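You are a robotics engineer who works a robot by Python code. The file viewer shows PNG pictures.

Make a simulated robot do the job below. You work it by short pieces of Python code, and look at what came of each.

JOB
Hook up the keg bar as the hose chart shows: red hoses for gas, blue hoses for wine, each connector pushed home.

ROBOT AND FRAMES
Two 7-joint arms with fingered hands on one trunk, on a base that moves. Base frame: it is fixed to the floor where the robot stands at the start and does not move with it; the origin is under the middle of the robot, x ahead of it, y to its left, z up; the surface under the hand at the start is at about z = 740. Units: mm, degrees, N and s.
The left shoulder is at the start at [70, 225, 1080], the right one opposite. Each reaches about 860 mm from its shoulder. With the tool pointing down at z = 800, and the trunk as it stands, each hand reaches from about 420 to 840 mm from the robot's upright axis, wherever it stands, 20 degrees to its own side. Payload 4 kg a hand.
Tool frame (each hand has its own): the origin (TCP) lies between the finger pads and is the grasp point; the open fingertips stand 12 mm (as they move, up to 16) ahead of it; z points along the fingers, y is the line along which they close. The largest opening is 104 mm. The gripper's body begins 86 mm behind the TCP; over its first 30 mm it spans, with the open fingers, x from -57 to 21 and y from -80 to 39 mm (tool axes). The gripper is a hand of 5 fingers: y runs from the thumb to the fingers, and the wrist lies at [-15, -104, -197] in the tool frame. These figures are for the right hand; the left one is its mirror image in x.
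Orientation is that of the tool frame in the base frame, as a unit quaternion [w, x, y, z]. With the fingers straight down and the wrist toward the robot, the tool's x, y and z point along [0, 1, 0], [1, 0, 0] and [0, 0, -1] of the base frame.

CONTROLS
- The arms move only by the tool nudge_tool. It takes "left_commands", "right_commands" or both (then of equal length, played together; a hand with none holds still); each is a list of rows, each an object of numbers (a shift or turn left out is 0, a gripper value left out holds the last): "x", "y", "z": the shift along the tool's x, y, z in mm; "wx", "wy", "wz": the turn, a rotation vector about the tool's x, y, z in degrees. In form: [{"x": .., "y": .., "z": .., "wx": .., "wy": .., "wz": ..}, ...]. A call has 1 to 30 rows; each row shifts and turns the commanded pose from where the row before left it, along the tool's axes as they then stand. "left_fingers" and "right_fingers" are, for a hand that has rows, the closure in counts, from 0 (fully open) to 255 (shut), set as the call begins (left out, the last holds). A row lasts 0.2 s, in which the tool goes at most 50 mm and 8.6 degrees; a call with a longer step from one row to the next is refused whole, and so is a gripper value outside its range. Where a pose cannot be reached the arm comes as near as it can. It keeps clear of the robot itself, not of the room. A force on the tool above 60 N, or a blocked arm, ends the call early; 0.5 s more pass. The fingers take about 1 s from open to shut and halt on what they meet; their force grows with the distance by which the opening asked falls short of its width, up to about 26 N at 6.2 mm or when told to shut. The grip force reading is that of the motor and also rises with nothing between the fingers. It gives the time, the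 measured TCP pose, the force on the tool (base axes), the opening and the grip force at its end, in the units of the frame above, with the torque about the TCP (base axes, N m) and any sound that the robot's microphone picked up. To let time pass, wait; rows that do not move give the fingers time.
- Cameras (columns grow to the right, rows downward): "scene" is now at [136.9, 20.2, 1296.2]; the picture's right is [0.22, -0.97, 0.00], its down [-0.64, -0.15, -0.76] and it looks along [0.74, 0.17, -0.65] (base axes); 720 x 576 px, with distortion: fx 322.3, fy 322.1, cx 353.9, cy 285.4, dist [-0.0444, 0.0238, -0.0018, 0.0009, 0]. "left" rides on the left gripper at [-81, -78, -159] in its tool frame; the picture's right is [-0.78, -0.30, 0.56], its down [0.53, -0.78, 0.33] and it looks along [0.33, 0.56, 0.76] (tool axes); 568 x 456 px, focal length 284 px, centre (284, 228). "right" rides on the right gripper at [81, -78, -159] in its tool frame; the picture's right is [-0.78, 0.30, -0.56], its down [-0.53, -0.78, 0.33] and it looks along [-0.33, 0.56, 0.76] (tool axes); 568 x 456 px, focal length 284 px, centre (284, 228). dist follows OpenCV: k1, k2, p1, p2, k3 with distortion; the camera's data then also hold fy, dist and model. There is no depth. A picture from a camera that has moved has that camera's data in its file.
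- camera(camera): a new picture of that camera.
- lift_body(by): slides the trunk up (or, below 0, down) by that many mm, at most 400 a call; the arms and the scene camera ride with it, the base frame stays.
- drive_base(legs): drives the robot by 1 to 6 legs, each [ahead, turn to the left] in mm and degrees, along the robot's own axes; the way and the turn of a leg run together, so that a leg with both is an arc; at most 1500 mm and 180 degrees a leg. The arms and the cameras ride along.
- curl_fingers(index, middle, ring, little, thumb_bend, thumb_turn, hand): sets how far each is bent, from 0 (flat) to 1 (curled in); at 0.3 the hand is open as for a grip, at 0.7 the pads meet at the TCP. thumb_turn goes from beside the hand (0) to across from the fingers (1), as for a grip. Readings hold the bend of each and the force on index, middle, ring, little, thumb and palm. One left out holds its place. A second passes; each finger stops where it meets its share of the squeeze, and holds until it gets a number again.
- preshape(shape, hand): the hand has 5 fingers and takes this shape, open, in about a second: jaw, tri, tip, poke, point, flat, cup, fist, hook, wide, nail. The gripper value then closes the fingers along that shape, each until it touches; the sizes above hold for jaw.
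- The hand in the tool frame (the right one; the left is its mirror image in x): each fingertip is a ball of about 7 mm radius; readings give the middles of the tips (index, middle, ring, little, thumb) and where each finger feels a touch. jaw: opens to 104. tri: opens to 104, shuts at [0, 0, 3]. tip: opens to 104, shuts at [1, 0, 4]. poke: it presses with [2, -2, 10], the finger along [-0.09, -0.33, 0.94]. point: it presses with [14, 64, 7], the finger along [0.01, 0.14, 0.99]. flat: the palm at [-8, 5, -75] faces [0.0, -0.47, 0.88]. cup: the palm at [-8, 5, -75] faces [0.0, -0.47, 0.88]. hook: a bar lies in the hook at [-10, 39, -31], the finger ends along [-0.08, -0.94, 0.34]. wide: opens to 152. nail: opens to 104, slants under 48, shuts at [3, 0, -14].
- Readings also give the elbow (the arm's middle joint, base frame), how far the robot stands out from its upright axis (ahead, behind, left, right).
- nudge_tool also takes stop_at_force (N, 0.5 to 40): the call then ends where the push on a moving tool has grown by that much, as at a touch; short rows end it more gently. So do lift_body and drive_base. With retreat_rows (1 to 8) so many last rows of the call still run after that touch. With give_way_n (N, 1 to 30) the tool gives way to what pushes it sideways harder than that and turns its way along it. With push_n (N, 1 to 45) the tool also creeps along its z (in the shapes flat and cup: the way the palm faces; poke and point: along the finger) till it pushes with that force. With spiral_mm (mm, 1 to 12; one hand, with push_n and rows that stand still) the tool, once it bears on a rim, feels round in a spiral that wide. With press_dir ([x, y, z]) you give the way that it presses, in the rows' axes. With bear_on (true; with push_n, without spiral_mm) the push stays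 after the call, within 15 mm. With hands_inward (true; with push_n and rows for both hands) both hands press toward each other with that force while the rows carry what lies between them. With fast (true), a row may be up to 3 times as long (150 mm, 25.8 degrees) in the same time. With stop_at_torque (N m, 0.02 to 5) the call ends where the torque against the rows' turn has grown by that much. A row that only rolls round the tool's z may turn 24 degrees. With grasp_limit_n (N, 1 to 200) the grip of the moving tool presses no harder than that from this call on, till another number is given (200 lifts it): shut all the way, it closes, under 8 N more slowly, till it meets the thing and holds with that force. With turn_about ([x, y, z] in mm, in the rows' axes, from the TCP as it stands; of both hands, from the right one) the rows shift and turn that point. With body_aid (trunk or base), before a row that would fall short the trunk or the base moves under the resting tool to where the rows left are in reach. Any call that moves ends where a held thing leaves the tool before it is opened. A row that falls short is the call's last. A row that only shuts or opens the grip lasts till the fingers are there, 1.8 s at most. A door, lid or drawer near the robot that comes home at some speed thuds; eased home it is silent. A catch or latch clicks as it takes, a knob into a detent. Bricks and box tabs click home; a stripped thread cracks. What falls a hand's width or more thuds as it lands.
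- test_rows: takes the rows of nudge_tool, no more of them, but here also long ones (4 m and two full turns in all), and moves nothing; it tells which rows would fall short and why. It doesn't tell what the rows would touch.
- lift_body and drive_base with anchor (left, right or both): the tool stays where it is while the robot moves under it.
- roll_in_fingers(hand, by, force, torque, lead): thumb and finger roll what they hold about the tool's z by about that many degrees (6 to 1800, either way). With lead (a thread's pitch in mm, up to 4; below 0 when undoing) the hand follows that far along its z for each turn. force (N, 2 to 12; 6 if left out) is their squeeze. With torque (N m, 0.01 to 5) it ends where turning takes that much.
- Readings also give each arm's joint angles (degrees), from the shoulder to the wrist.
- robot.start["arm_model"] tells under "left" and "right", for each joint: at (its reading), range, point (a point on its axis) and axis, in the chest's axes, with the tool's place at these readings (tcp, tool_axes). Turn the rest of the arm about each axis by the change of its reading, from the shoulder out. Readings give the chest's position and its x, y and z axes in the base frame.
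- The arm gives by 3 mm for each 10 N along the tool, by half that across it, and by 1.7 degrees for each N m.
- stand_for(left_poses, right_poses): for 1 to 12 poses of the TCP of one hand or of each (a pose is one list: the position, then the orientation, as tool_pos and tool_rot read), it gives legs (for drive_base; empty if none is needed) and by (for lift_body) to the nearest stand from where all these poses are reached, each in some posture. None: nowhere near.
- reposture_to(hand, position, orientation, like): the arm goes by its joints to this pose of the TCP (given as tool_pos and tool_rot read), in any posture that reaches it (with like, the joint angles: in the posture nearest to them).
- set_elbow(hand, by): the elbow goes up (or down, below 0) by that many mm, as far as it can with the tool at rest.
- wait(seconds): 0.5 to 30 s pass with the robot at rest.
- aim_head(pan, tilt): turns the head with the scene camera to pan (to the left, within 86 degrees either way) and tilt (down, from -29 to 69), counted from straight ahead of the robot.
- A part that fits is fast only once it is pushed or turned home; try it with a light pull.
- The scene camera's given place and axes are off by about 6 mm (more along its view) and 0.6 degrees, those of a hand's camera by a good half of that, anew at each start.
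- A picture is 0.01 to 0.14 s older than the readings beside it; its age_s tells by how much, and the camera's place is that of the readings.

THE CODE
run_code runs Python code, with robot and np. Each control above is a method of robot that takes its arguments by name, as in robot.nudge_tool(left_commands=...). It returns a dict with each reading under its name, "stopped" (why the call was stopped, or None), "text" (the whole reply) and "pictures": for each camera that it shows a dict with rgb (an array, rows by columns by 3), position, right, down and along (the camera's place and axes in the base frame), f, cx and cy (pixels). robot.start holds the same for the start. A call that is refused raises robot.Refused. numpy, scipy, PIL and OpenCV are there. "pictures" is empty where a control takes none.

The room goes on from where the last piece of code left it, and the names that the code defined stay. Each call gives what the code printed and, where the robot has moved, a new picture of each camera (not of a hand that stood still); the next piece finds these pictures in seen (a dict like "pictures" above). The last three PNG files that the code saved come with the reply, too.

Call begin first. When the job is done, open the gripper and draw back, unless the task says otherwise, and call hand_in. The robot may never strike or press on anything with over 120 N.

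Request:
begin()

```text
The code runs in /workdir/runs/start0.
t: 0.0
left_tool_pos: [459.7, 403.7, 1214.3]
left_tool_rot: [0.0, 0.707, 0.707, -0.001]
left_force: [0.0, 0.1, -0.3]
left_torque: [0.0, -0.03, -0.01]
left_finger_gap: 103.7
left_grip_force: 0.0
left_shape: jaw
left_bend: [0.3, 0.3, 0.3, 0.3, 0.3, 0.97]
left_finger forces: [0.0, 0.0, 0.0, 0.1, 0.0, 0.1]
left_fingertips: [[-6.4, 57.5, 3.2], [11.0, 59.3, 4.4], [26.8, 60.5, 0.3], [43.1, 56.5, -19.3], [-0.1, -58.4, 2.2]]
left_joint angles: [-0.9, 123.2, 32.0, 90.8, 115.8, -79.8, 17.9]
left_elbow: [89.3, 495.1, 1267.2]
right_tool_pos: [373.4, -1.3, 1234.6]
right_tool_rot: [0.0, 0.707, 0.707, 0.0]
right_force: [0.0, 0.3, -0.5]
right_torque: [-0.02, 0.01, 0.01]
right_finger_gap: 103.7
right_grip_force: 0.1
right_shape: jaw
right_bend: [0.3, 0.3, 0.3, 0.3, 0.3, 0.97]
right_finger forces: [0.0, 0.1, 0.1, 0.0, 0.1, 0.1]
right_fingertips: [[5.7, 57.6, 2.8], [-10.7, 59.5, 4.0], [-28.0, 58.7, -0.1], [-42.6, 57.3, -18.8], [0.2, -58.7, 1.8]]
right_joint angles: [130.3, 15.0, -65.0, 97.0, -83.1, 115.2, -95.7]
right_elbow: [310.3, -297.5, 1297.3]
trunk travel left (down, up): [-575.0, 365.0]
robot x, y, heading: [2.8, 0.3, -0.2]
stands out: [536.0, 270.0, 571.0, 362.0]
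chest position: [0.9, 1.1, 1080.3]
chest axes: [[1.0, 0.0, -0.0001], [0.0, 1.0, -0.0002], [0.0001, 0.0002, 1.0]]
head pan, tilt: [13.0, 40.8]
at 0 s; pictures: scene, right, left
```

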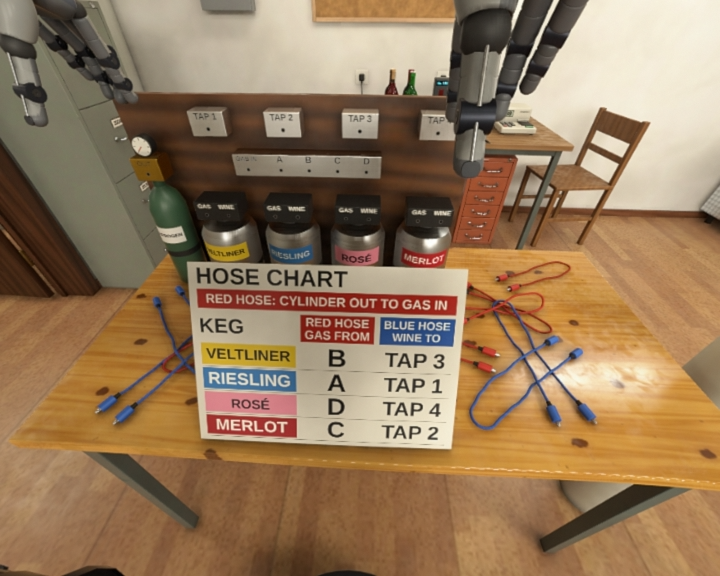

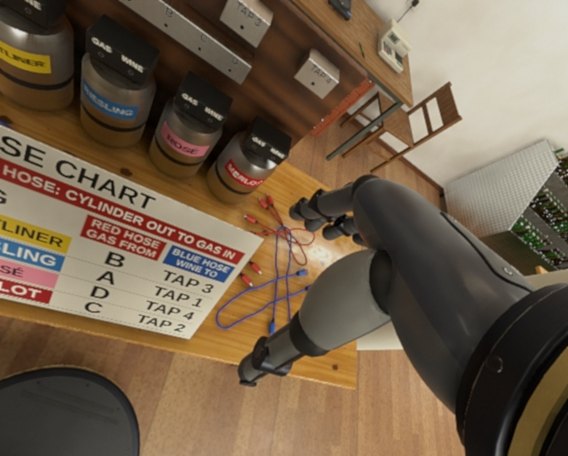

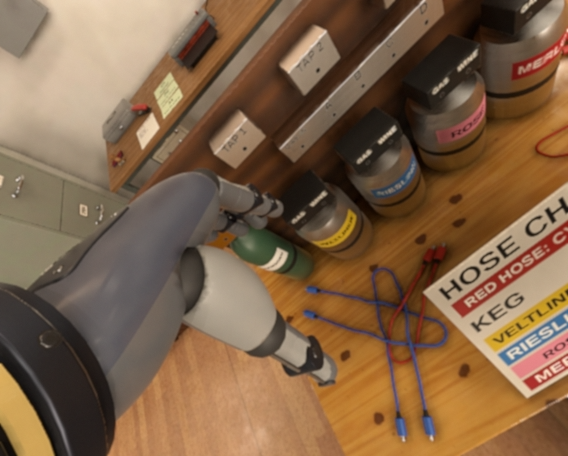

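```python
import numpy as np, cv2, time
from PIL import Image
print(robot.start.keys())
print(robot.start['arm_model'])
for k,p in robot.start['pictures'].items():
    print(k,{a:(b if a!='rgb' else b.shape) for a,b in p.items()})
def crop(p,x0,y0,x1,y1,s,name):
    im=p['rgb'] if isinstance(p,dict) else p
    c=Image.fromarray(im[y0:y1,x0:x1]).resize((int((x1-x0)*s),int((y1-y0)*s)),Image.LANCZOS)
    c.save(name)
P=robot.start['pictures']
crop(P['scene'],110,80,490,290,4,'a.png')
crop(P['scene'],440,240,640,450,5,'b.png')
crop(P['left'],270,220,480,456,4,'c.png')
```

```text
dict_keys(['stopped', 'text', 't', 'left_tool_pos', 'left_tool_rot', 'left_force', 'left_torque', 'left_finger_gap', 'left_grip_force', 'left_shape', 'left_bend', 'left_finger forces', 'left_fingertips', 'left_joint angles', 'left_elbow', 'right_tool_pos', 'right_tool_rot', 'right_force', 'right_torque', 'right_finger_gap', 'right_grip_force', 'right_shape', 'right_bend', 'right_finger forces', 'right_fingertips', 'right_joint angles', 'right_elbow', 'trunk travel left (down, up)', 'robot x, y, heading', 'stands out', 'chest position', 'chest axes', 'head pan, tilt', 'pictures', 'arm_model'])
{'left': {'at': [-0.94, 123.16, 32.0, 90.83, 115.81, -79.76, 17.91], 'range': [[-66.0, 170.0], [-23.0, 147.0], [-147.0, 147.0], [2.0, 144.0], [-164.0, 164.0], [-115.0, 115.0], [-172.0, 172.0]], 'point': [[69.8, 154.8, 0.1], [69.8, 224.8, 0.1], [70.7, 307.7, 54.3], [89.9, 495.3, 189.2], [175.1, 482.0, 242.1], [355.3, 418.3, 331.0], [388.4, 418.3, 287.1]], 'axis': [[0.0, -1.0, -0.0002], [0.9999, 0.0, -0.0162], [-0.0089, -0.8371, -0.547], [0.5183, 0.464, -0.7184], [-0.8549, 0.302, -0.4218], [-0.2448, -0.9517, -0.1851], [-0.6021, -0.0004, 0.7984]], 'slides': [False, False, False, False, False, False, False], 'tcp':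 [459.9, 403.4, 133.8], 'tool_axes': [[-0.0007, 1.0, 0.0], [1.0, 0.0007, 0.0003], [0.0003, 0.0, -1.0]]}, 'right': {'at': [130.3, 15.04, -65.0, 97.05, -83.11, 115.16, -95.74], 'range': [[-66.0, 170.0], [-23.0, 147.0], [-147.0, 147.0], [2.0, 144.0], [-164.0, 164.0], [-115.0, 115.0], [-172.0, 172.0]], 'point': [[69.8, -155.2, 0.1], [69.8, -225.2, 0.0], [142.8, -250.9, 61.9], [311.0, -293.3, 215.7], [307.2, -207.0, 268.3], [268.5, -17.2, 351.4], [301.6, -17.2, 307.5]], 'axis': [[0.0, -1.0, -0.0002], [0.6468, 0.0001, -0.7626], [0.7365, -0.2595, 0.6247], [-0.6699, -0.4082, 0.6202], [-0.1836, 0.9005, 0.3943], [-0.7946, 0.1001, -0.5988], [0.6018, 0.0002, -0.7986]], 'slides': [False, False, False, False, False, False, False], 'tcp': [372.9, -2.1, 154.2], 'tool_axes': [[-0.0001, 1.0, 0.0002], [1.0, 0.0001, 0.0], [0.0, 0.0002, -1.0]]}}
scene {'position': array([ 136.9,   20.2, 1296.2]), 'right': array([ 2.241e-01, -9.746e-01,  1.000e-04]), 'down': array([-0.6365, -0.1465, -0.7572]), 'along': array([ 0.738 ,  0.1696, -0.6531]), 'f': 322.3, 'cx': 353.9, 'cy': 285.4, 'fy': 322.1, 'dist': array([-0.0444,  0.0238, -0.0018,  0.0009,  0.    ]), 'model': 'radial', 'age_s': 0.034, 'rgb': (576, 720, 3)}
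right {'position': array([ 295.4,   80.1, 1392.1]), 'right': array([ 0.2959, -0.7754,  0.5578]), 'down': array([-0.7772, -0.5349, -0.3315]), 'along': array([ 0.5555, -0.3354, -0.7608]), 'f': 283.8, 'cx': 284.0, 'cy': 228.0, 'age_s': 0.027, 'rgb': (456, 568, 3)}
left {'position': array([ 381.9,  321. , 1372. ]), 'right': array([-0.2955, -0.7773, -0.5554]), 'down': array([-0.7769,  0.5338, -0.3338]), 'along': array([ 0.556 ,  0.3329, -0.7616]), 'f': 283.8, 'cx': 284.0, 'cy': 228.0, 'age_s': 0.031, 'rgb': (456, 568, 3)}
at 0 s; pictures: a.png, b.png, c.png
```

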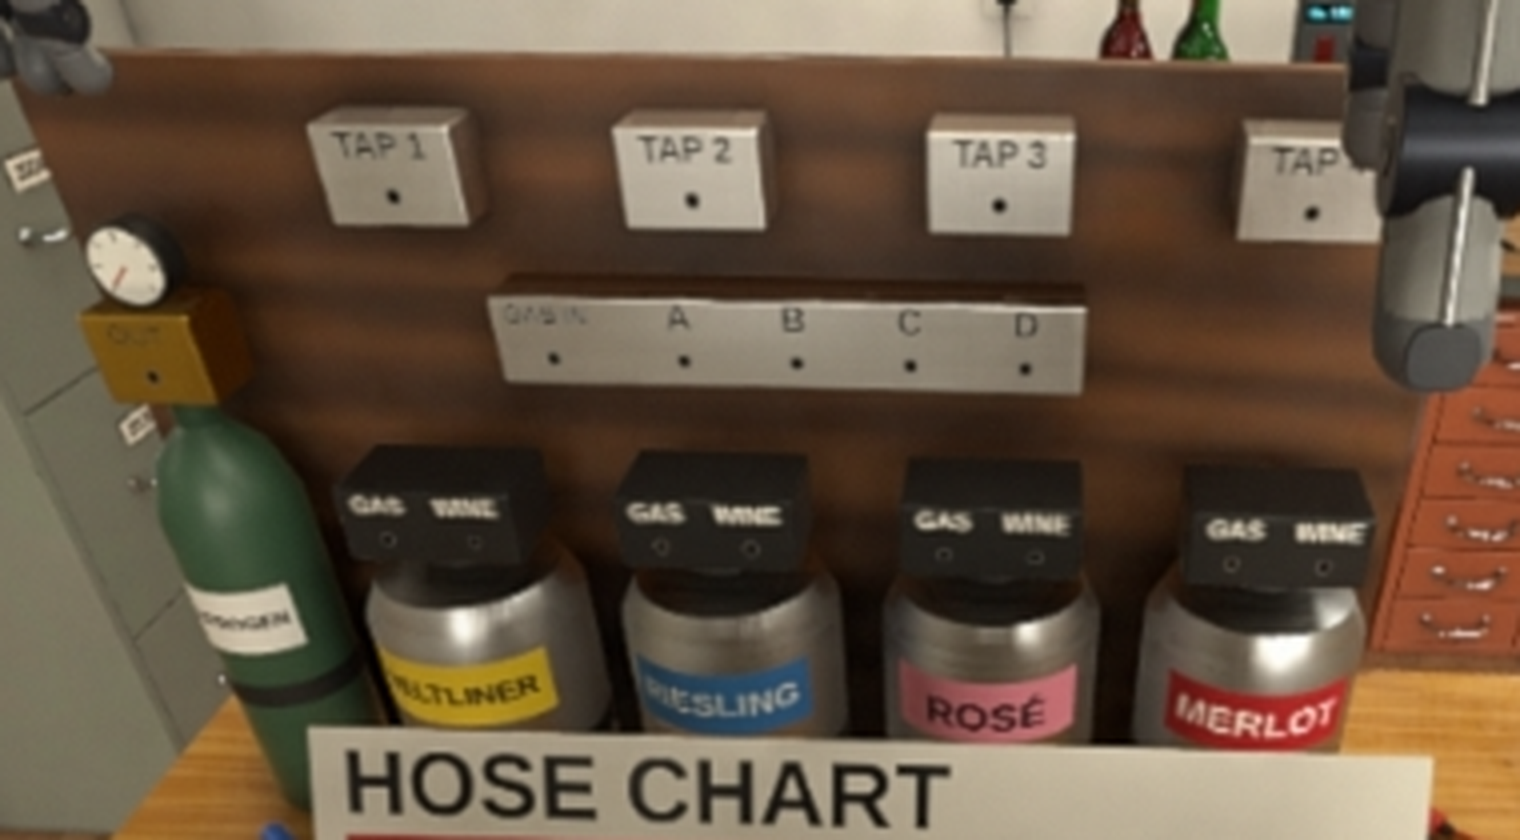

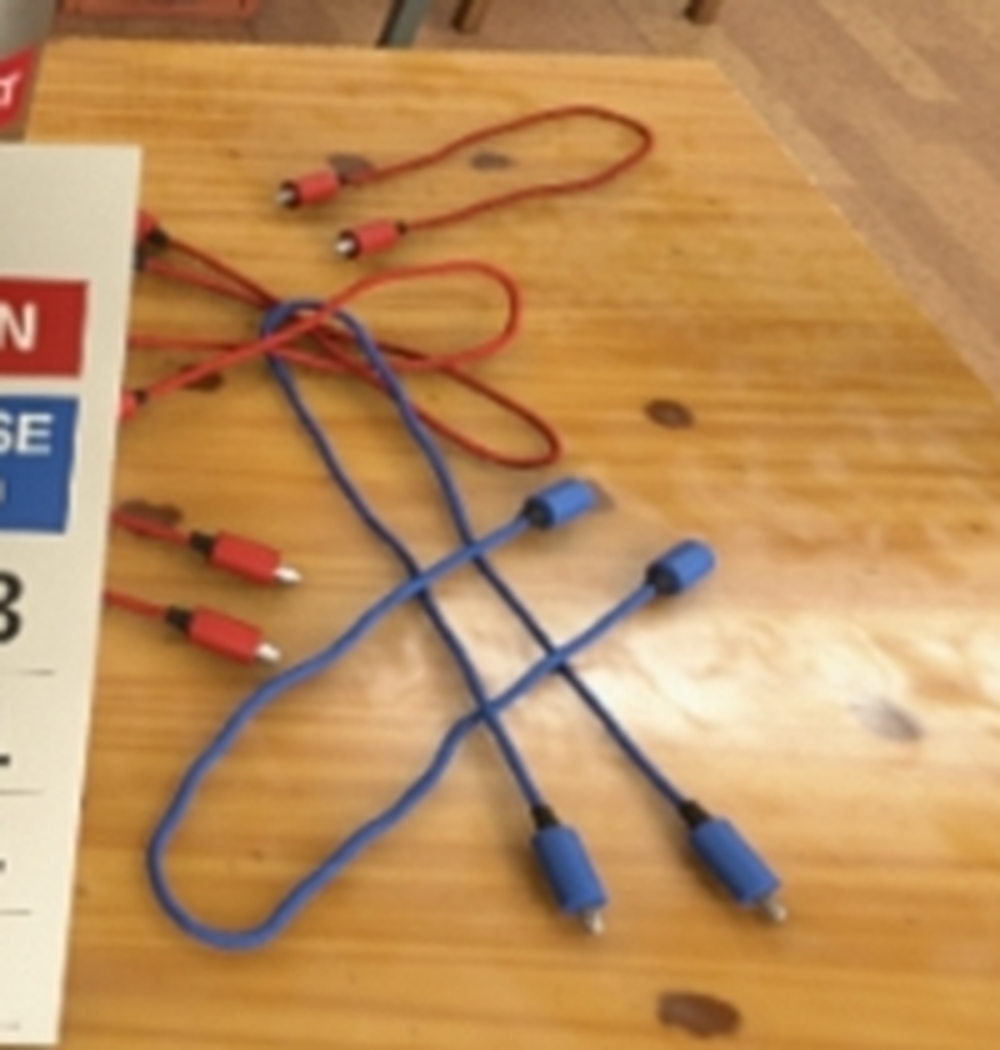

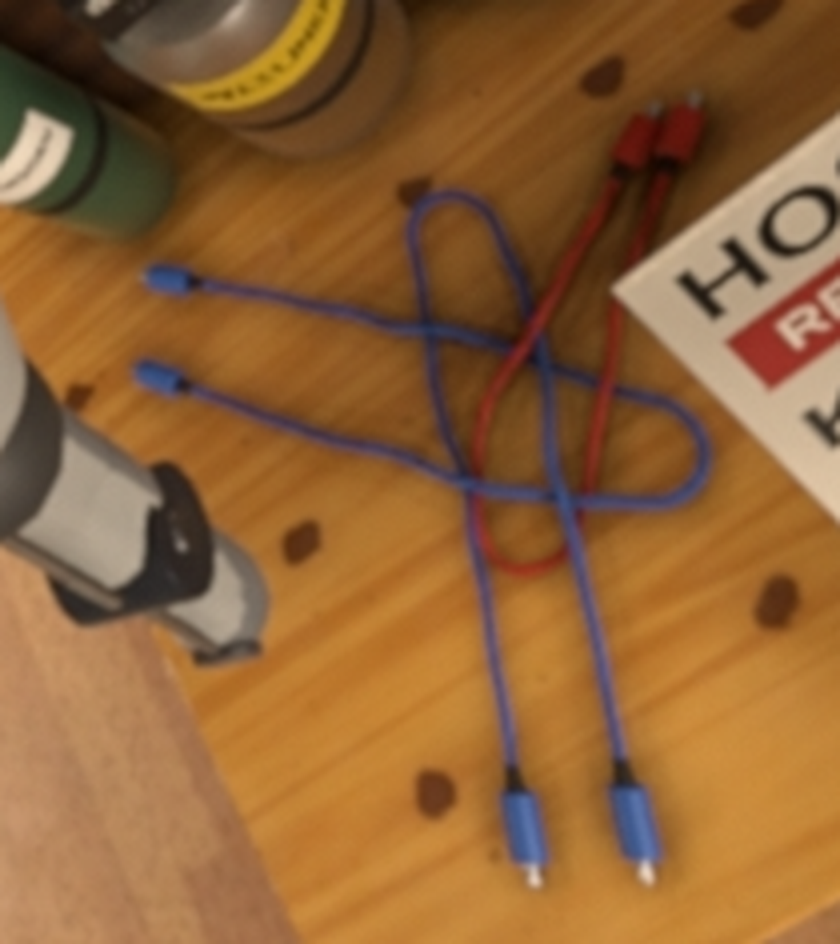

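```python
from scipy.spatial.transform import Rotation as Rot
np.set_printoptions(precision=1,suppress=True,linewidth=150)
def Kof(p):
    return np.array([[p['f'],0,p['cx']],[0,p.get('fy',p['f']),p['cy']],[0,0,1.]])
def Rof(p):
    R=np.array([p['right'],p['down'],p['along']]).T
    u,s,vt=np.linalg.svd(R); return u@vt
def ray(p,u,v):
    if 'dist' in p and p['dist'] is not None:
        n=cv2.undistortPoints(np.array([[[u,v]]],float),Kof(p),np.array(p['dist'],float))[0,0]
    else:
        n=np.array([(u-p['cx'])/p['f'],(v-p['cy'])/p['f']])
    d=Rof(p)@np.array([n[0],n[1],1.]); return np.array(p['position'],float),d/np.linalg.norm(d)
def proj(p,X):
    X=np.atleast_2d(np.array(X,float))
    c=(X-np.array(p['position']))@Rof(p)
    d=np.array(p['dist'],float) if 'dist' in p else np.zeros(5)
    uv=cv2.projectPoints(c,np.zeros(3),np.zeros(3),Kof(p),d)[0][:,0]
    return uv if len(uv)>1 else uv[0]
def onz(p,u,v,z):
    o,d=ray(p,u,v); return o+d*(z-o[2])/d[2]
def onplane(p,u,v,P0,n):
    o,d=ray(p,u,v); return o+d*np.dot(np.array(P0)-o,n)/np.dot(d,n)
def tri(obs):
    A=np.zeros((3,3));b=np.zeros(3)
    rs=[ray(*o) for o in obs]
    for o,d in rs:
        M=np.eye(3)-np.outer(d,d);A+=M;b+=M@o
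    X=np.linalg.solve(A,b)
    return X,np.array([np.linalg.norm(np.cross(X-o,d)) for o,d in rs])
S,L,Rr=P['scene'],P['left'],P['right']
print('tap1',tri([(S,208.3,129.2),(L,244,149)]))
print('tap2',tri([(S,283,130),(L,318,72)]))
print('tap4',tri([(S,438,133.3),(Rr,315,83)]))
print('D',tri([(S,366.2,172.2),(Rr,230,68)]))
print('gasin',tri([(S,248.4,169.6),(L,302,141)]))
print('chart TL',tri([(S,187.5,262),(L,423,292)]))
print('chart TR',tri([(S,468,269.5),(Rr,264,238)]))
print('chart BR',tri([(S,452,449),(Rr,190,338)]))
print('chart BL',tri([(S,201,438),(L,525,397)]))
print('blue',tri([(S,104,404),(L,401,427)]),tri([(S,124,414),(L,429,425)]))
for n,(u,v) in dict(TL=(10,443),TR=(719,484),far=(583,252),farL=(168,255)).items(): print(n,onz(S,u,v,740))
crop(P['right'],0,0,400,400,3,'a.png')
crop(P['left'],200,0,568,300,3,'b.png')
```

```text
tap1 (array([ 723.9,  445.4, 1122.8]), array([1.2, 1.2]))
tap2 (array([ 748.8,  300.4, 1122. ]), array([0.4, 0.4]))
tap4 (array([ 793.6,    7.9, 1122.5]), array([2.4, 2.4]))
D (array([ 776.9,  140. , 1042.1]), array([1.5, 1.5]))
gasin (array([ 737.6,  380.2, 1046.7]), array([6.2, 6.2]))
chart TL (array([ 456.3,  346.3, 1012.2]), array([2.7, 2.7]))
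chart TR (array([ 534.8,  -60.3, 1008.2]), array([1.2, 1.2]))
chart BR (array([388.7, -89.7, 748.4]), array([1.5, 1.5]))
chart BL (array([310.7, 319.5, 756.2]), array([4.2, 4.2]))
blue (array([321.8, 516.5, 765.8]), array([6.5, 6.5])) (array([313.8, 469.9, 764.2]), array([5.1, 5.1]))
TL [231.2 643.3 740. ]
TR [ 431.4 -489.9  740. ]
far [1072.9 -481.8  740. ]
farL [775.5 741.3 740. ]
at 0 s; pictures: a.png, b.png
```

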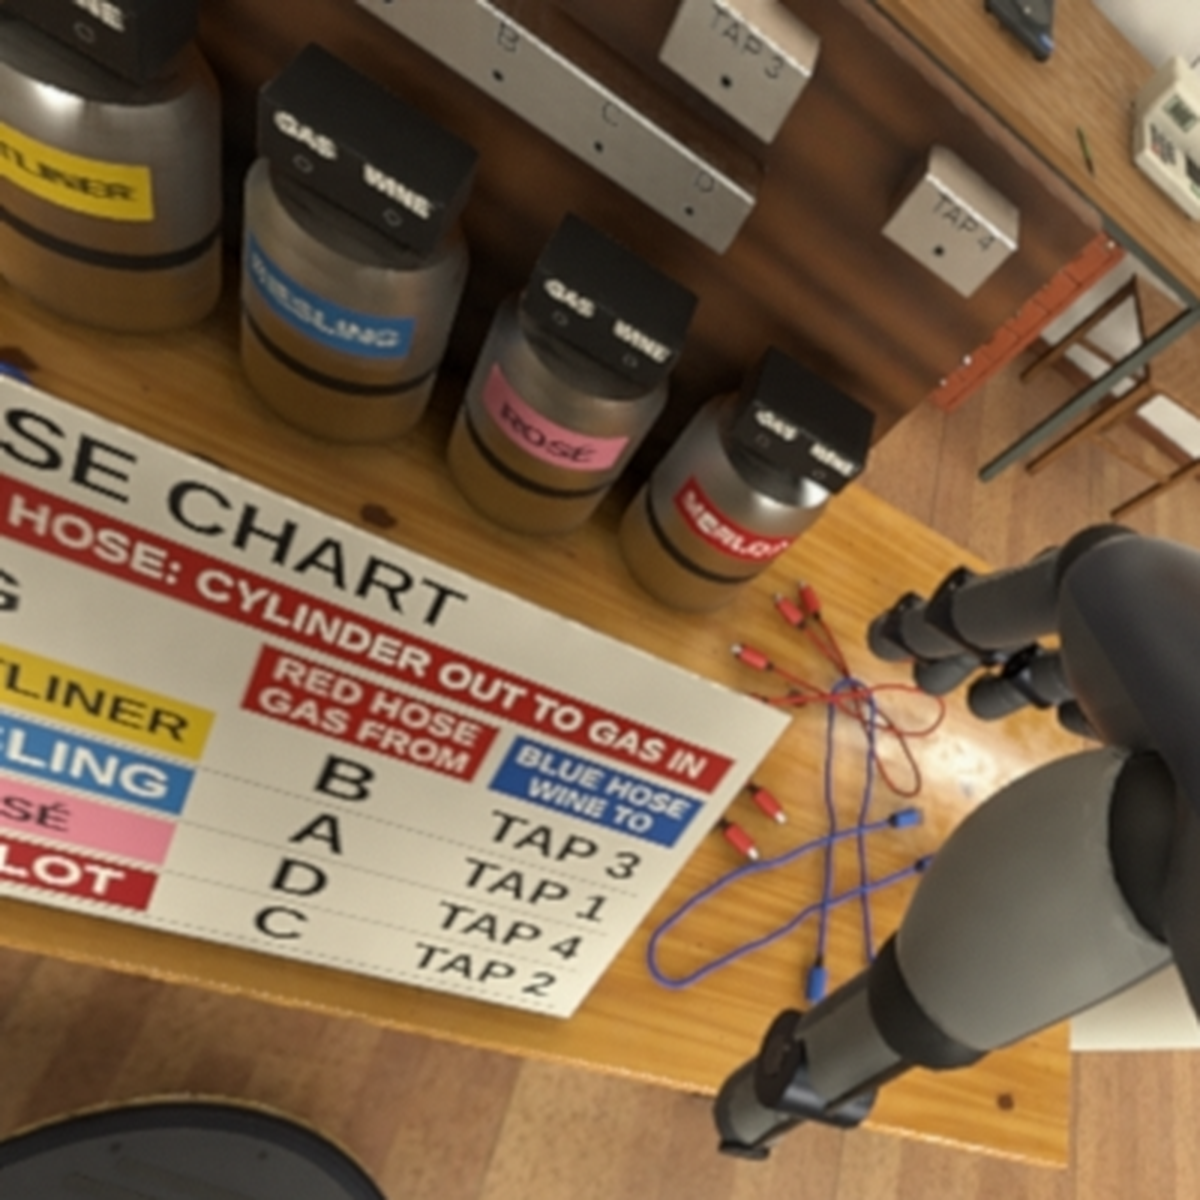

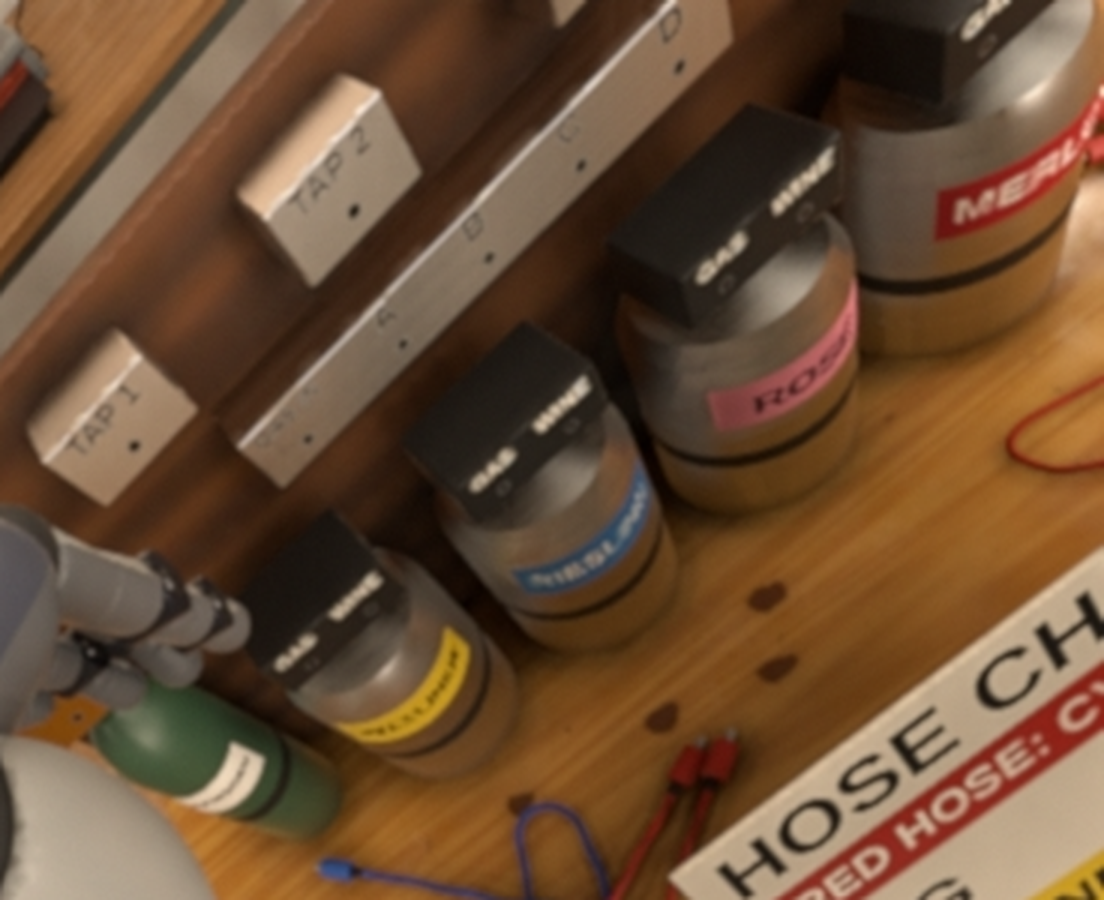

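```python
import pickle, inspect
ST={'r':robot.start}
LOG=[]   # pictures with readings
def upd(r):
    if 'left_tool_pos' in r: ST['r']=r
    if r.get('stopped'): print('STOPPED:',r['stopped'])
    return r
def q2R(q): return Rot.from_quat([q[1],q[2],q[3],q[0]]).as_matrix()
def R2q(R):
    q=Rot.from_matrix(R).as_quat(); return [float(q[3]),float(q[0]),float(q[1]),float(q[2])]
def pose(h,r=None):
    r=r or ST['r']; return np.array(r[h+'_tool_pos'],float),q2R(r[h+'_tool_rot'])
TH=np.radians(10.0)
RT=Rot.from_euler('z',TH).as_matrix()   # table axes in base
def T(X): return np.array(X,float)@RT
def W(X): return np.array(X,float)@RT.T
r=upd(robot.lift_body(by=250))
print(r['text'])
r=robot.camera(camera='scene'); print(r.keys()); print(r['text'])
```

```text
t: 3.6
left_tool_pos: [460.3, 404.6, 1463.9]
left_tool_rot: [0.001, 0.707, 0.707, -0.001]
left_force: [0.1, -0.3, 0.0]
left_torque: [-0.02, -0.03, -0.06]
left_finger_gap: 103.7
left_grip_force: 0.1
left_shape: jaw
left_bend: [0.3, 0.3, 0.3, 0.3, 0.3, 0.97]
left_finger forces: [0.1, 0.1, 0.0, 0.0, 0.0, 0.0]
left_fingertips: [[-6.4, 57.5, 3.2], [11.0, 59.3, 4.4], [26.8, 60.5, 0.3], [43.1, 56.5, -19.3], [-0.1, -58.4, 2.2]]
left_joint angles: [-1.0, 123.4, 32.2, 90.3, 116.1, -80.0, 17.7]
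left_elbow: [91.9, 492.9, 1517.2]
right_tool_pos: [374.4, -1.4, 1482.8]
right_tool_rot: [0.0, 0.707, 0.707, 0.0]
right_force: [-0.4, -0.2, 0.2]
right_torque: [0.01, 0.0, 0.02]
right_finger_gap: 103.7
right_grip_force: 0.0
right_shape: jaw
right_bend: [0.3, 0.3, 0.3, 0.3, 0.3, 0.97]
right_finger forces: [0.0, 0.1, 0.1, 0.0, 0.0, 0.1]
right_fingertips: [[5.7, 57.6, 2.8], [-10.7, 59.5, 4.0], [-28.0, 58.7, -0.1], [-42.6, 57.3, -18.8], [0.2, -58.7, 1.8]]
right_joint angles: [130.4, 15.0, -64.9, 96.6, -83.1, 115.4, -96.1]
right_elbow: [309.5, -292.3, 1544.0]
trunk travel left (down, up): [-825.0, 115.0]
robot x, y, heading: [2.8, 0.3, -0.2]
stands out: [536.0, 270.0, 570.0, 362.0]
chest position: [0.1, -0.8, 1326.9]
chest axes: [[1.0, 0.0, -0.0002], [0.0, 1.0, -0.0002], [0.0002, 0.0002, 1.0]]
head pan, tilt: [13.0, 40.8]
dict_keys(['stopped', 'text', 'taken', 'pictures'])
taken
at 4 s; pictures: scene, right, left
```

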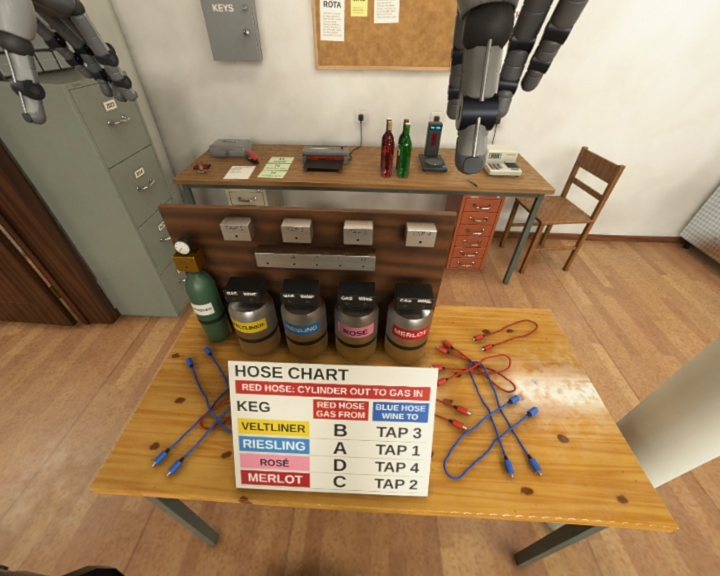

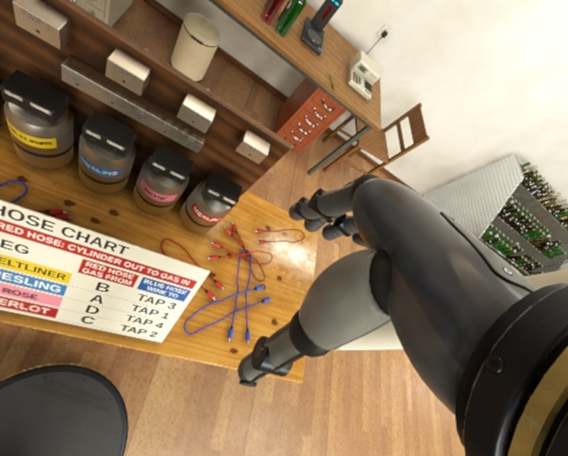

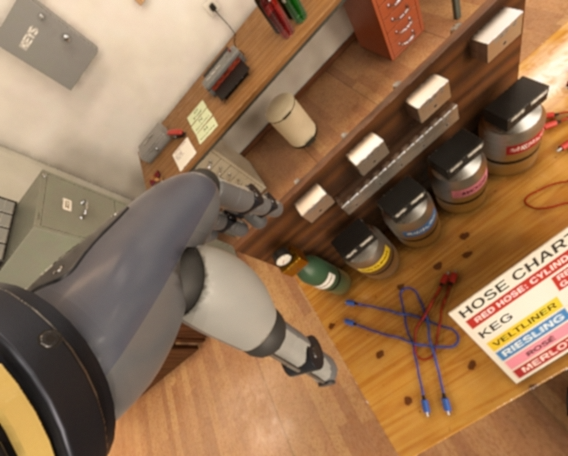

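```python
def snap(c):
    p=robot.camera(camera=c)['pictures'][c]
    p=dict(p); p['st']={k:v for k,v in ST['r'].items() if k not in('pictures','text')}; p['cam']=c
    LOG.append(p); return p
def save(p,name,s=1):
    im=p['rgb'] if isinstance(p,dict) else p
    I=Image.fromarray(im)
    if s!=1: I=I.resize((int(I.width*s),int(I.height*s)),Image.LANCZOS)
    I.save(name)
S1=snap('scene');L1=snap('left');R1=snap('right')
upd(robot.aim_head(pan=-70,tilt=45)); pa=snap('scene'); save(pa,'a.png')
upd(robot.aim_head(pan=80,tilt=45)); pb=snap('scene'); save(pb,'b.png')
upd(robot.aim_head(pan=10,tilt=69)); pc=snap('scene'); save(pc,'c.png')
upd(robot.aim_head(pan=10,tilt=50))
```

```text
at 11 s; pictures: scene, a.png, b.png, c.png
```

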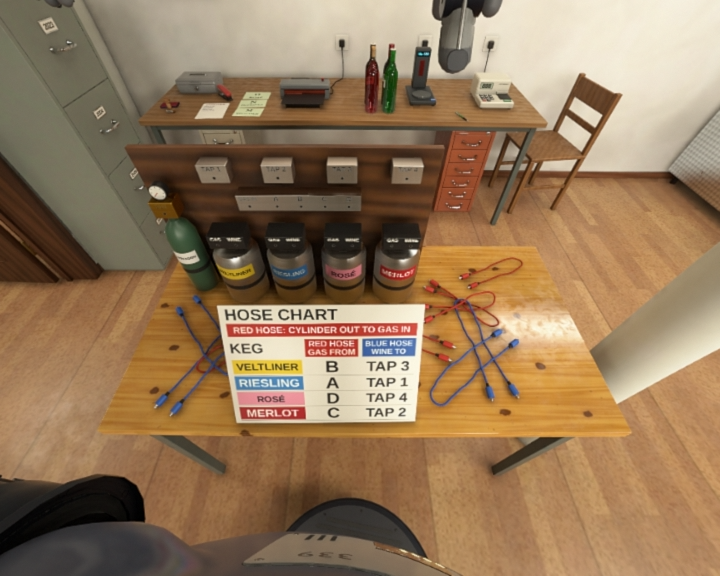

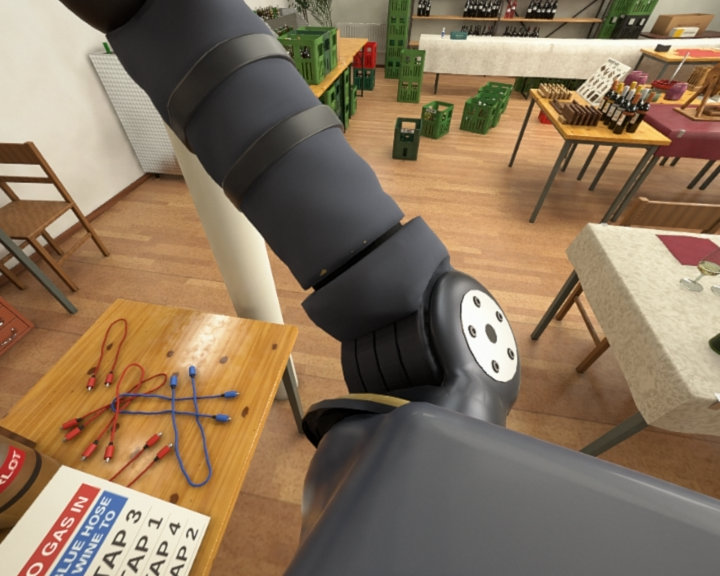

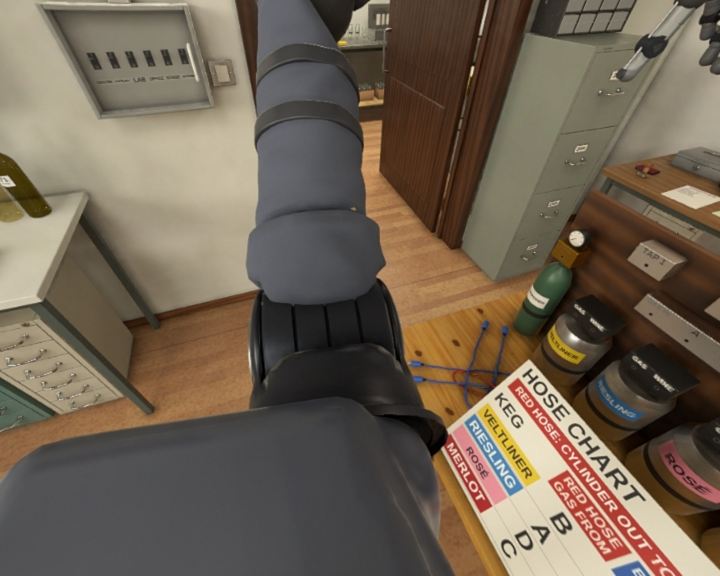

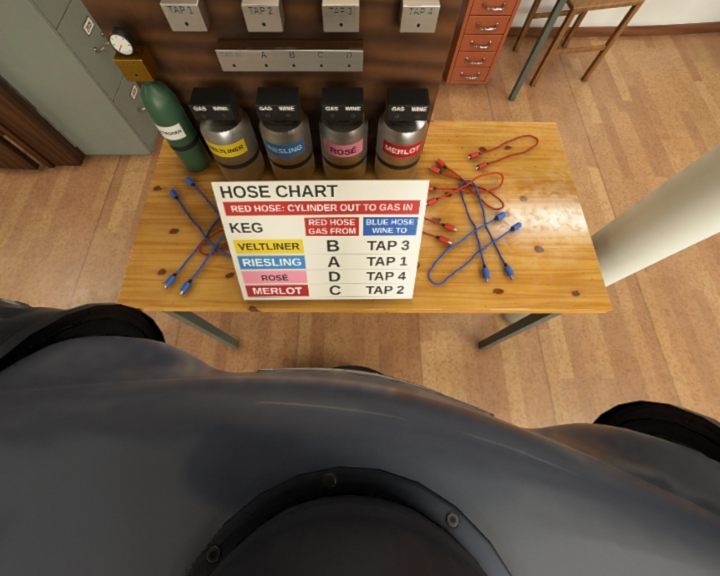

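```python
print('pillar',T(onz(pa,283,398,0)),T(onz(pc,604,285,0)),T(onz(pc,590,240,0)))
print('cloth table',T(onz(pa,588,224,750)),T(onz(pa,648,410,750)))
print('desk',T(onz(pb,86,193,750)),T(onz(pb,40,300,750)))
print('wall',T(onz(pb,160,315,0)),T(onz(pb,250,295,0)))
print('cab',T(onz(pb,498,282,0)))
print('table',[T(onz(pc,u,v,745)) for u,v in[(118,303),(612,311),(555,123)]])
print('legs',[T(onz(pc,u,v,0)) for u,v in[(238,347),(481,347)]])
AM=robot.start['arm_model']
def fk_chest(h,q):
    m=AM[h]; R=np.eye(3); t=np.zeros(3); pts=[]; axs=[]
    for i in range(7):
        a=np.array(m['axis'][i],float);a/=np.linalg.norm(a); p=np.array(m['point'][i],float)
        pts.append(R@p+t); axs.append(R@a)
        Ri=Rot.from_rotvec(a*np.radians(q[i]-m['at'][i])).as_matrix()
        t=t+R@(p-Ri@p); R=R@Ri
    return R@np.array(m['tcp'])+t, R@np.array(m['tool_axes']).T, np.array(pts), np.array(axs)
def chest(r=None):
    r=r or ST['r']; return np.array(r['chest position'],float), np.array(r['chest axes'],float).T
def fk(h,q,ch=None):
    c,Rc=ch or chest(); p,R,pts,axs=fk_chest(h,q)
    return Rc@p+c,Rc@R,pts@Rc.T+c
for h in('left','right'):
    p,R,pts=fk(h,ST['r'][h+'_joint angles']); print(p,pose(h)[0]); print(pts)
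    print(fk_chest(h,[0]*7)[:3])
for sh in('tri','tip','nail'):
    r=upd(robot.preshape(shape=sh,hand='right')); print(sh,r['right_fingertips'],r['right_bend'],r['right_finger_gap'])
```

```text
pillar [ 544.6 -754.     0. ] [  694.9 -1283.3     0. ] [  955.7 -1280.4     0. ]
cloth table [ -732.7 -1416.5   750. ] [-606.  -557.8  750. ]
desk [-682.1 1877.9  750. ] [-670.5 1106.8  750. ]
wall [-624.5 1684.5    0. ] [ -66.6 1665.9    0. ]
cab [1546.  1205.8    0. ]
table [array([354.2, 588.8, 745. ]), array([ 334.5, -653.6,  745. ]), array([ 963.8, -653.7,  745. ])]
legs [array([380.9, 537.2,   0. ]), array([ 382.3, -605.6,    0. ])]
[ 460.   403.  1463.5] [ 460.8  404.7 1463.6]
[[  69.7  154.  1327. ]
 [  69.7  224.  1326.9]
 [  70.8  306.6 1381.6]
 [  90.3  493.4 1517.6]
 [ 175.3  480.6 1570.9]
 [ 355.5  417.9 1660.8]
 [ 388.5  417.9 1616.8]]
(array([  34.8,  209.9, -860.3]), array([[ 0. ,  0.8, -0.6],
       [ 1. ,  0. ,  0. ],
       [ 0. , -0.6, -0.8]]), array([[  69.8,  154.8,    0.1],
       [  69.8,  224.8,    0.1],
       [  69.8,  224.8,  -98.9],
       [  89.9,  224.8, -329.9],
       [  69.9,  224.8, -429.1],
       [  70. ,  224.8, -639.9],
       [  70. ,  224.8, -694.9]]))
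[ 372.6   -2.9 1484.1] [ 372.5   -1.3 1484.4]
[[  69.7 -156.  1327. ]
 [  69.7 -226.  1326.9]
 [ 142.5 -251.5 1389.1]
 [ 310.2 -293.3 1543.6]
 [ 306.6 -207.4 1596.8]
 [ 268.2  -18.1 1681.3]
 [ 301.3  -18.1 1637.4]]
(array([  34.5, -209.8, -860.2]), array([[-0. ,  0.8, -0.6],
       [ 1. ,  0. ,  0. ],
       [ 0. , -0.6, -0.8]]), array([[  69.8, -155.2,    0.1],
       [  69.7, -225.2,    0.1],
       [  69.7, -225.2,  -99. ],
       [  89.8, -225.1, -329.9],
       [  69.8, -225. , -429.1],
       [  69.8, -224.9, -639.8],
       [  69.8, -224.9, -694.8]]))
tri [[8.9, 57.4, 3.2], [-8.8, 58.7, 4.0], [-24.5, -7.8, -49.5], [-37.3, -9.2, -56.4], [0.2, -58.7, 1.8]] [0.31, 0.3, 0.92, 0.92, 0.3, 0.97] 102.1
tip [[0.9, 58.1, 2.5], [-9.0, -3.9, -42.9], [-25.4, -9.0, -55.7], [-35.7, -8.0, -61.1], [0.2, -58.7, 1.8]] [0.31, 0.9, 0.95, 0.96, 0.3, 0.97] 97.6
nail [[0.9, 58.1, 2.5], [-9.0, -4.4, -46.8], [-25.4, -7.2, -54.6], [-37.2, -7.6, -62.1], [-0.8, -60.2, 1.3]] [0.31, 0.93, 0.95, 0.96, 0.3, 0.97] 97.5
at 14 s; pictures: scene, right
```

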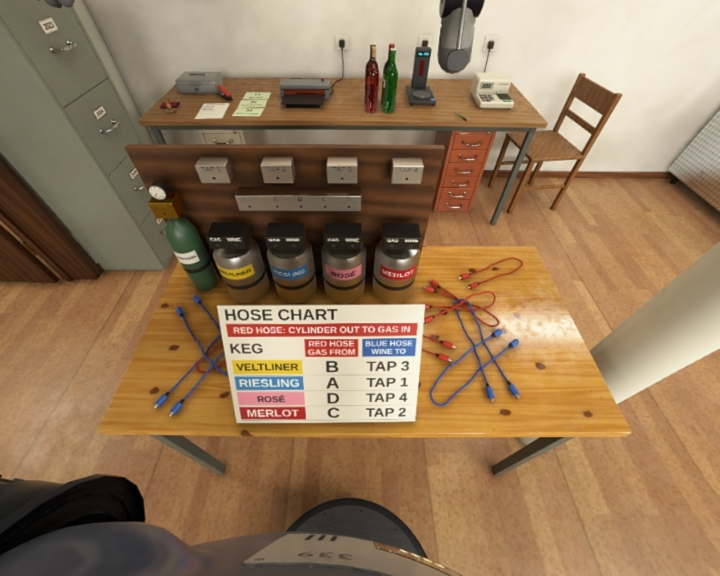

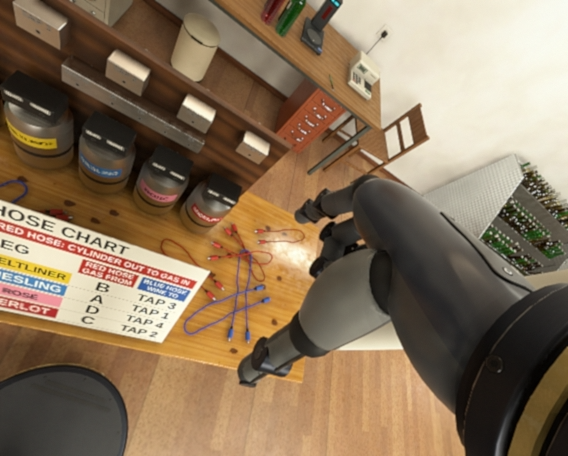

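```python
for h in('left','right'): print(np.round(fk_chest(h,[0]*7)[3],3).tolist())
Z0={h:fk_chest(h,[0]*7) for h in('left','right')}
AX={h:np.round(Z0[h][3]) for h in Z0}
print(AX)
```

```text
[[0.0, -1.0, -0.0], [1.0, -0.0, 0.0], [-0.0, -0.0, 1.0], [-0.0, -1.0, -0.0], [-0.0, -0.0, 1.0], [0.0, -1.0, -0.0], [-0.0, -0.0, 1.0]]
[[0.0, -1.0, -0.0], [-1.0, -0.0, -0.0], [0.0, 0.0, -1.0], [0.0, -1.0, -0.0], [-0.0, 0.0, -1.0], [-0.0, -1.0, -0.0], [-0.0, 0.0, -1.0]]
{'left': array([[ 0., -1., -0.],
       [ 1., -0.,  0.],
       [-0., -0.,  1.],
       [-0., -1., -0.],
       [-0., -0.,  1.],
       [ 0., -1., -0.],
       [-0., -0.,  1.]]), 'right': array([[ 0., -1., -0.],
       [-1., -0., -0.],
       [ 0.,  0., -1.],
       [ 0., -1., -0.],
       [-0.,  0., -1.],
       [-0., -1., -0.],
       [-0.,  0., -1.]])}
at 14 s; pictures: none, as the robot has not moved
```

```python
R0=np.array([[0,.8,-.6],[1,0,0],[0,-.6,-.8]]); R0[:,1]=[0.7986,0,-0.6018]; R0[:,2]=[-0.6018,0,-0.7986]
SH=np.array([69.8,225,0.]); OFF=np.array([-35.2,-15.0,-220.4])
LIM=np.array(AM['left']['range'])
MY=np.diag([1.,-1,1]); MX=np.diag([-1.,1,1])
def Ry(a):
    c,s=np.cos(a),np.sin(a);return np.array([[c,0,s],[0,1,0],[-s,0,c]])
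def Rx(a):
    c,s=np.cos(a),np.sin(a);return np.array([[1,0,0],[0,c,-s],[0,s,c]])
def Rz(a):
    c,s=np.cos(a),np.sin(a);return np.array([[c,-s,0],[s,c,0],[0,0,1]])
d2r=np.pi/180
def wrap(a): return (a+180)%360-180
def ik_all(h,p,R,ch=None,n=72,margin=0):
    """all postures: returns q (N,7), elbow(N,3), wrist (3) in base"""
    c,Rc=ch or chest(); p=Rc.T@(p-c); R=Rc.T@R
    if h=='right': p=MY@p; R=MY@R@MX
    Rt=R@R0.T; w=p-Rt@OFF-SH; d=np.linalg.norm(w)
    l1=np.hypot(20,330);l2=np.hypot(20,310)
    cs=(d*d-l1*l1-l2*l2)/(2*l1*l2)
    if abs(cs)>1: return np.zeros((0,7)),np.zeros((0,3)),None
    q4=np.arccos(cs)+np.arctan2(20,330)+np.arctan2(20,310)
    e0=np.array([20,0,-330.]); w0=e0+Ry(-q4)@np.array([-20,0,-310.])
    a=w0/d;b=w/d
    Ra=Rot.align_vectors([b],[a])[0].as_matrix()
    Rs=Rot.from_rotvec(np.linspace(0,2*np.pi,n,endpoint=False)[:,None]*b).as_matrix()@Ra
    el=Rs@e0+SH
    s2=np.arcsin(np.clip(-Rs[:,1,2],-1,1)); a1=np.arctan2(Rs[:,0,2],Rs[:,2,2]); a3=np.arctan2(Rs[:,1,0],Rs[:,1,1])
    Rw=Ry(q4)@np.transpose(Rs,(0,2,1))@Rt
    b6=np.arccos(np.clip(Rw[:,2,2],-1,1)); b5=np.arctan2(Rw[:,1,2],Rw[:,0,2]); b7=np.arctan2(Rw[:,2,1],-Rw[:,2,0])
    Q=[];E=[]
    for sA in(0,1):
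        q1,q2,q3=(-a1,s2,a3) if sA==0 else (-a1+np.pi,np.pi-s2,a3+np.pi)
        for sB in(0,1):
            q5,q6,q7=(b5,-b6,b7) if sB==0 else (b5+np.pi,b6,b7+np.pi)
            Q.append(wrap(np.stack([q1,q2,q3,np.full(n,q4),q5,q6,q7],1)/d2r));E.append(el)
    Q=np.concatenate(Q);E=np.concatenate(E)
    ok=np.all((Q>=LIM[:,0]+margin)&(Q<=LIM[:,1]-margin),1)
    Q=Q[ok];E=E[ok]; wc=w+SH
    if h=='right': E=E@MY; wc=MY@wc
    return Q,E@Rc.T+c,Rc@wc+c
for h in('left','right'):
    Q,E,wc=ik_all(h,*pose(h),n=720); q=np.array(ST['r'][h+'_joint angles'])
    i=np.argmin(np.abs(Q-q).max(1)); print(Q[i],q,E[i],ST['r'][h+'_elbow'])
def qmargin(Q): return np.minimum(Q-LIM[:,0],LIM[:,1]-Q).min(-1)
def rows_for(p0,R0_,wps,step=40,ang=8):
    rows=[];pc,Rc=p0.copy(),R0_.copy()
    for p1,R1 in wps:
        rv=Rot.from_matrix(Rc.T@R1).as_rotvec(); dp=p1-pc
        n=max(1,int(np.ceil(max(np.linalg.norm(dp)/step,np.linalg.norm(rv)/d2r/ang))))
        Rk=Rot.from_rotvec(rv/n).as_matrix()
        for i in range(n):
            d=Rc.T@dp/n; w=rv/n/d2r
            rows.append(dict(x=float(d[0]),y=float(d[1]),z=float(d[2]),wx=float(w[0]),wy=float(w[1]),wz=float(w[2])))
            Rc=Rc@Rk
        pc=p1.copy()
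    return rows
def nud(h,rows,fingers=None,**kw):
    a={h+'_commands':rows}
    if fingers is not None: a[h+'_fingers']=int(fingers)
    r=upd(robot.nudge_tool(**a,**kw)); return r
def rep(h):
    r=ST['r'];p,R=pose(h)
    print(h,'T',T(p),'F',T(r[h+'_force']),'gap',r[h+'_finger_gap'],'ff',r[h+'_finger forces'],'q',np.round(r[h+'_joint angles']).astype(int).tolist(),'elbT',T(r[h+'_elbow']))
def move(h,p=None,R=None,wps=None,step=40,ang=8,fingers=None,quiet=False,**kw):
    p0,R0_=pose(h)
    if wps is None: wps=[(p0 if p is None else np.array(p,float),R0_ if R is None else R)]
    rows=rows_for(p0,R0_,wps,step,ang)
    for i in range(0,len(rows),30):
        r=nud(h,rows[i:i+30],fingers,**kw)
        if r['stopped']: break
    p1,R1=pose(h); e=np.linalg.norm(p1-wps[-1][0]); ea=Rot.from_matrix(R1.T@wps[-1][1]).magnitude()/d2r
    if (e>4 or ea>2) and not r['stopped']: print('SHORT by %.1f mm %.1f deg'%(e,ea))
    if not quiet: rep(h)
    return r
def test(h,p=None,R=None,wps=None):
    p0,R0_=pose(h)
    if wps is None: wps=[(p0 if p is None else np.array(p,float),R0_ if R is None else R)]
    rows=rows_for(p0,R0_,wps,4000,170)
    return robot.test_rows(**{h+'_commands':rows})
print(test('right',pose('right')[0]+[100,-200,-200]))
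```

```text
[ -1.4 123.4  32.4  89.8 116.1 -80.1  17.3] [ -1.1 123.5  32.2  90.2 116.1 -80.   17.6] [  91.3  493.8 1517. ] [89.1, 494.0, 1517.5]
[131.1  14.9 -65.5  96.3 -82.7 114.8 -96.1] [130.5  14.9 -64.8  96.5 -83.1 115.4 -96.1] [ 308.2 -292.8 1545.9] [311.4, -293.2, 1546.1]
{'stopped': None, 'text': 'every row is in reach\nright fingertips at the last pose, as now bent (base frame): [[531.0, -201.0, 1282.0], [469.0, -211.0, 1331.0], [466.0, -227.0, 1339.0], [465.0, -239.0, 1346.0], [413.0, -202.0, 1282.0]]', 'every row is in reach': '', 'right fingertips at the last pose, as now bent (base frame)': [[531.0, -201.0, 1282.0], [469.0, -211.0, 1331.0], [466.0, -227.0, 1339.0], [465.0, -239.0, 1346.0], [413.0, -202.0, 1282.0]], 'pictures': {}}
at 17 s; pictures: scene
```

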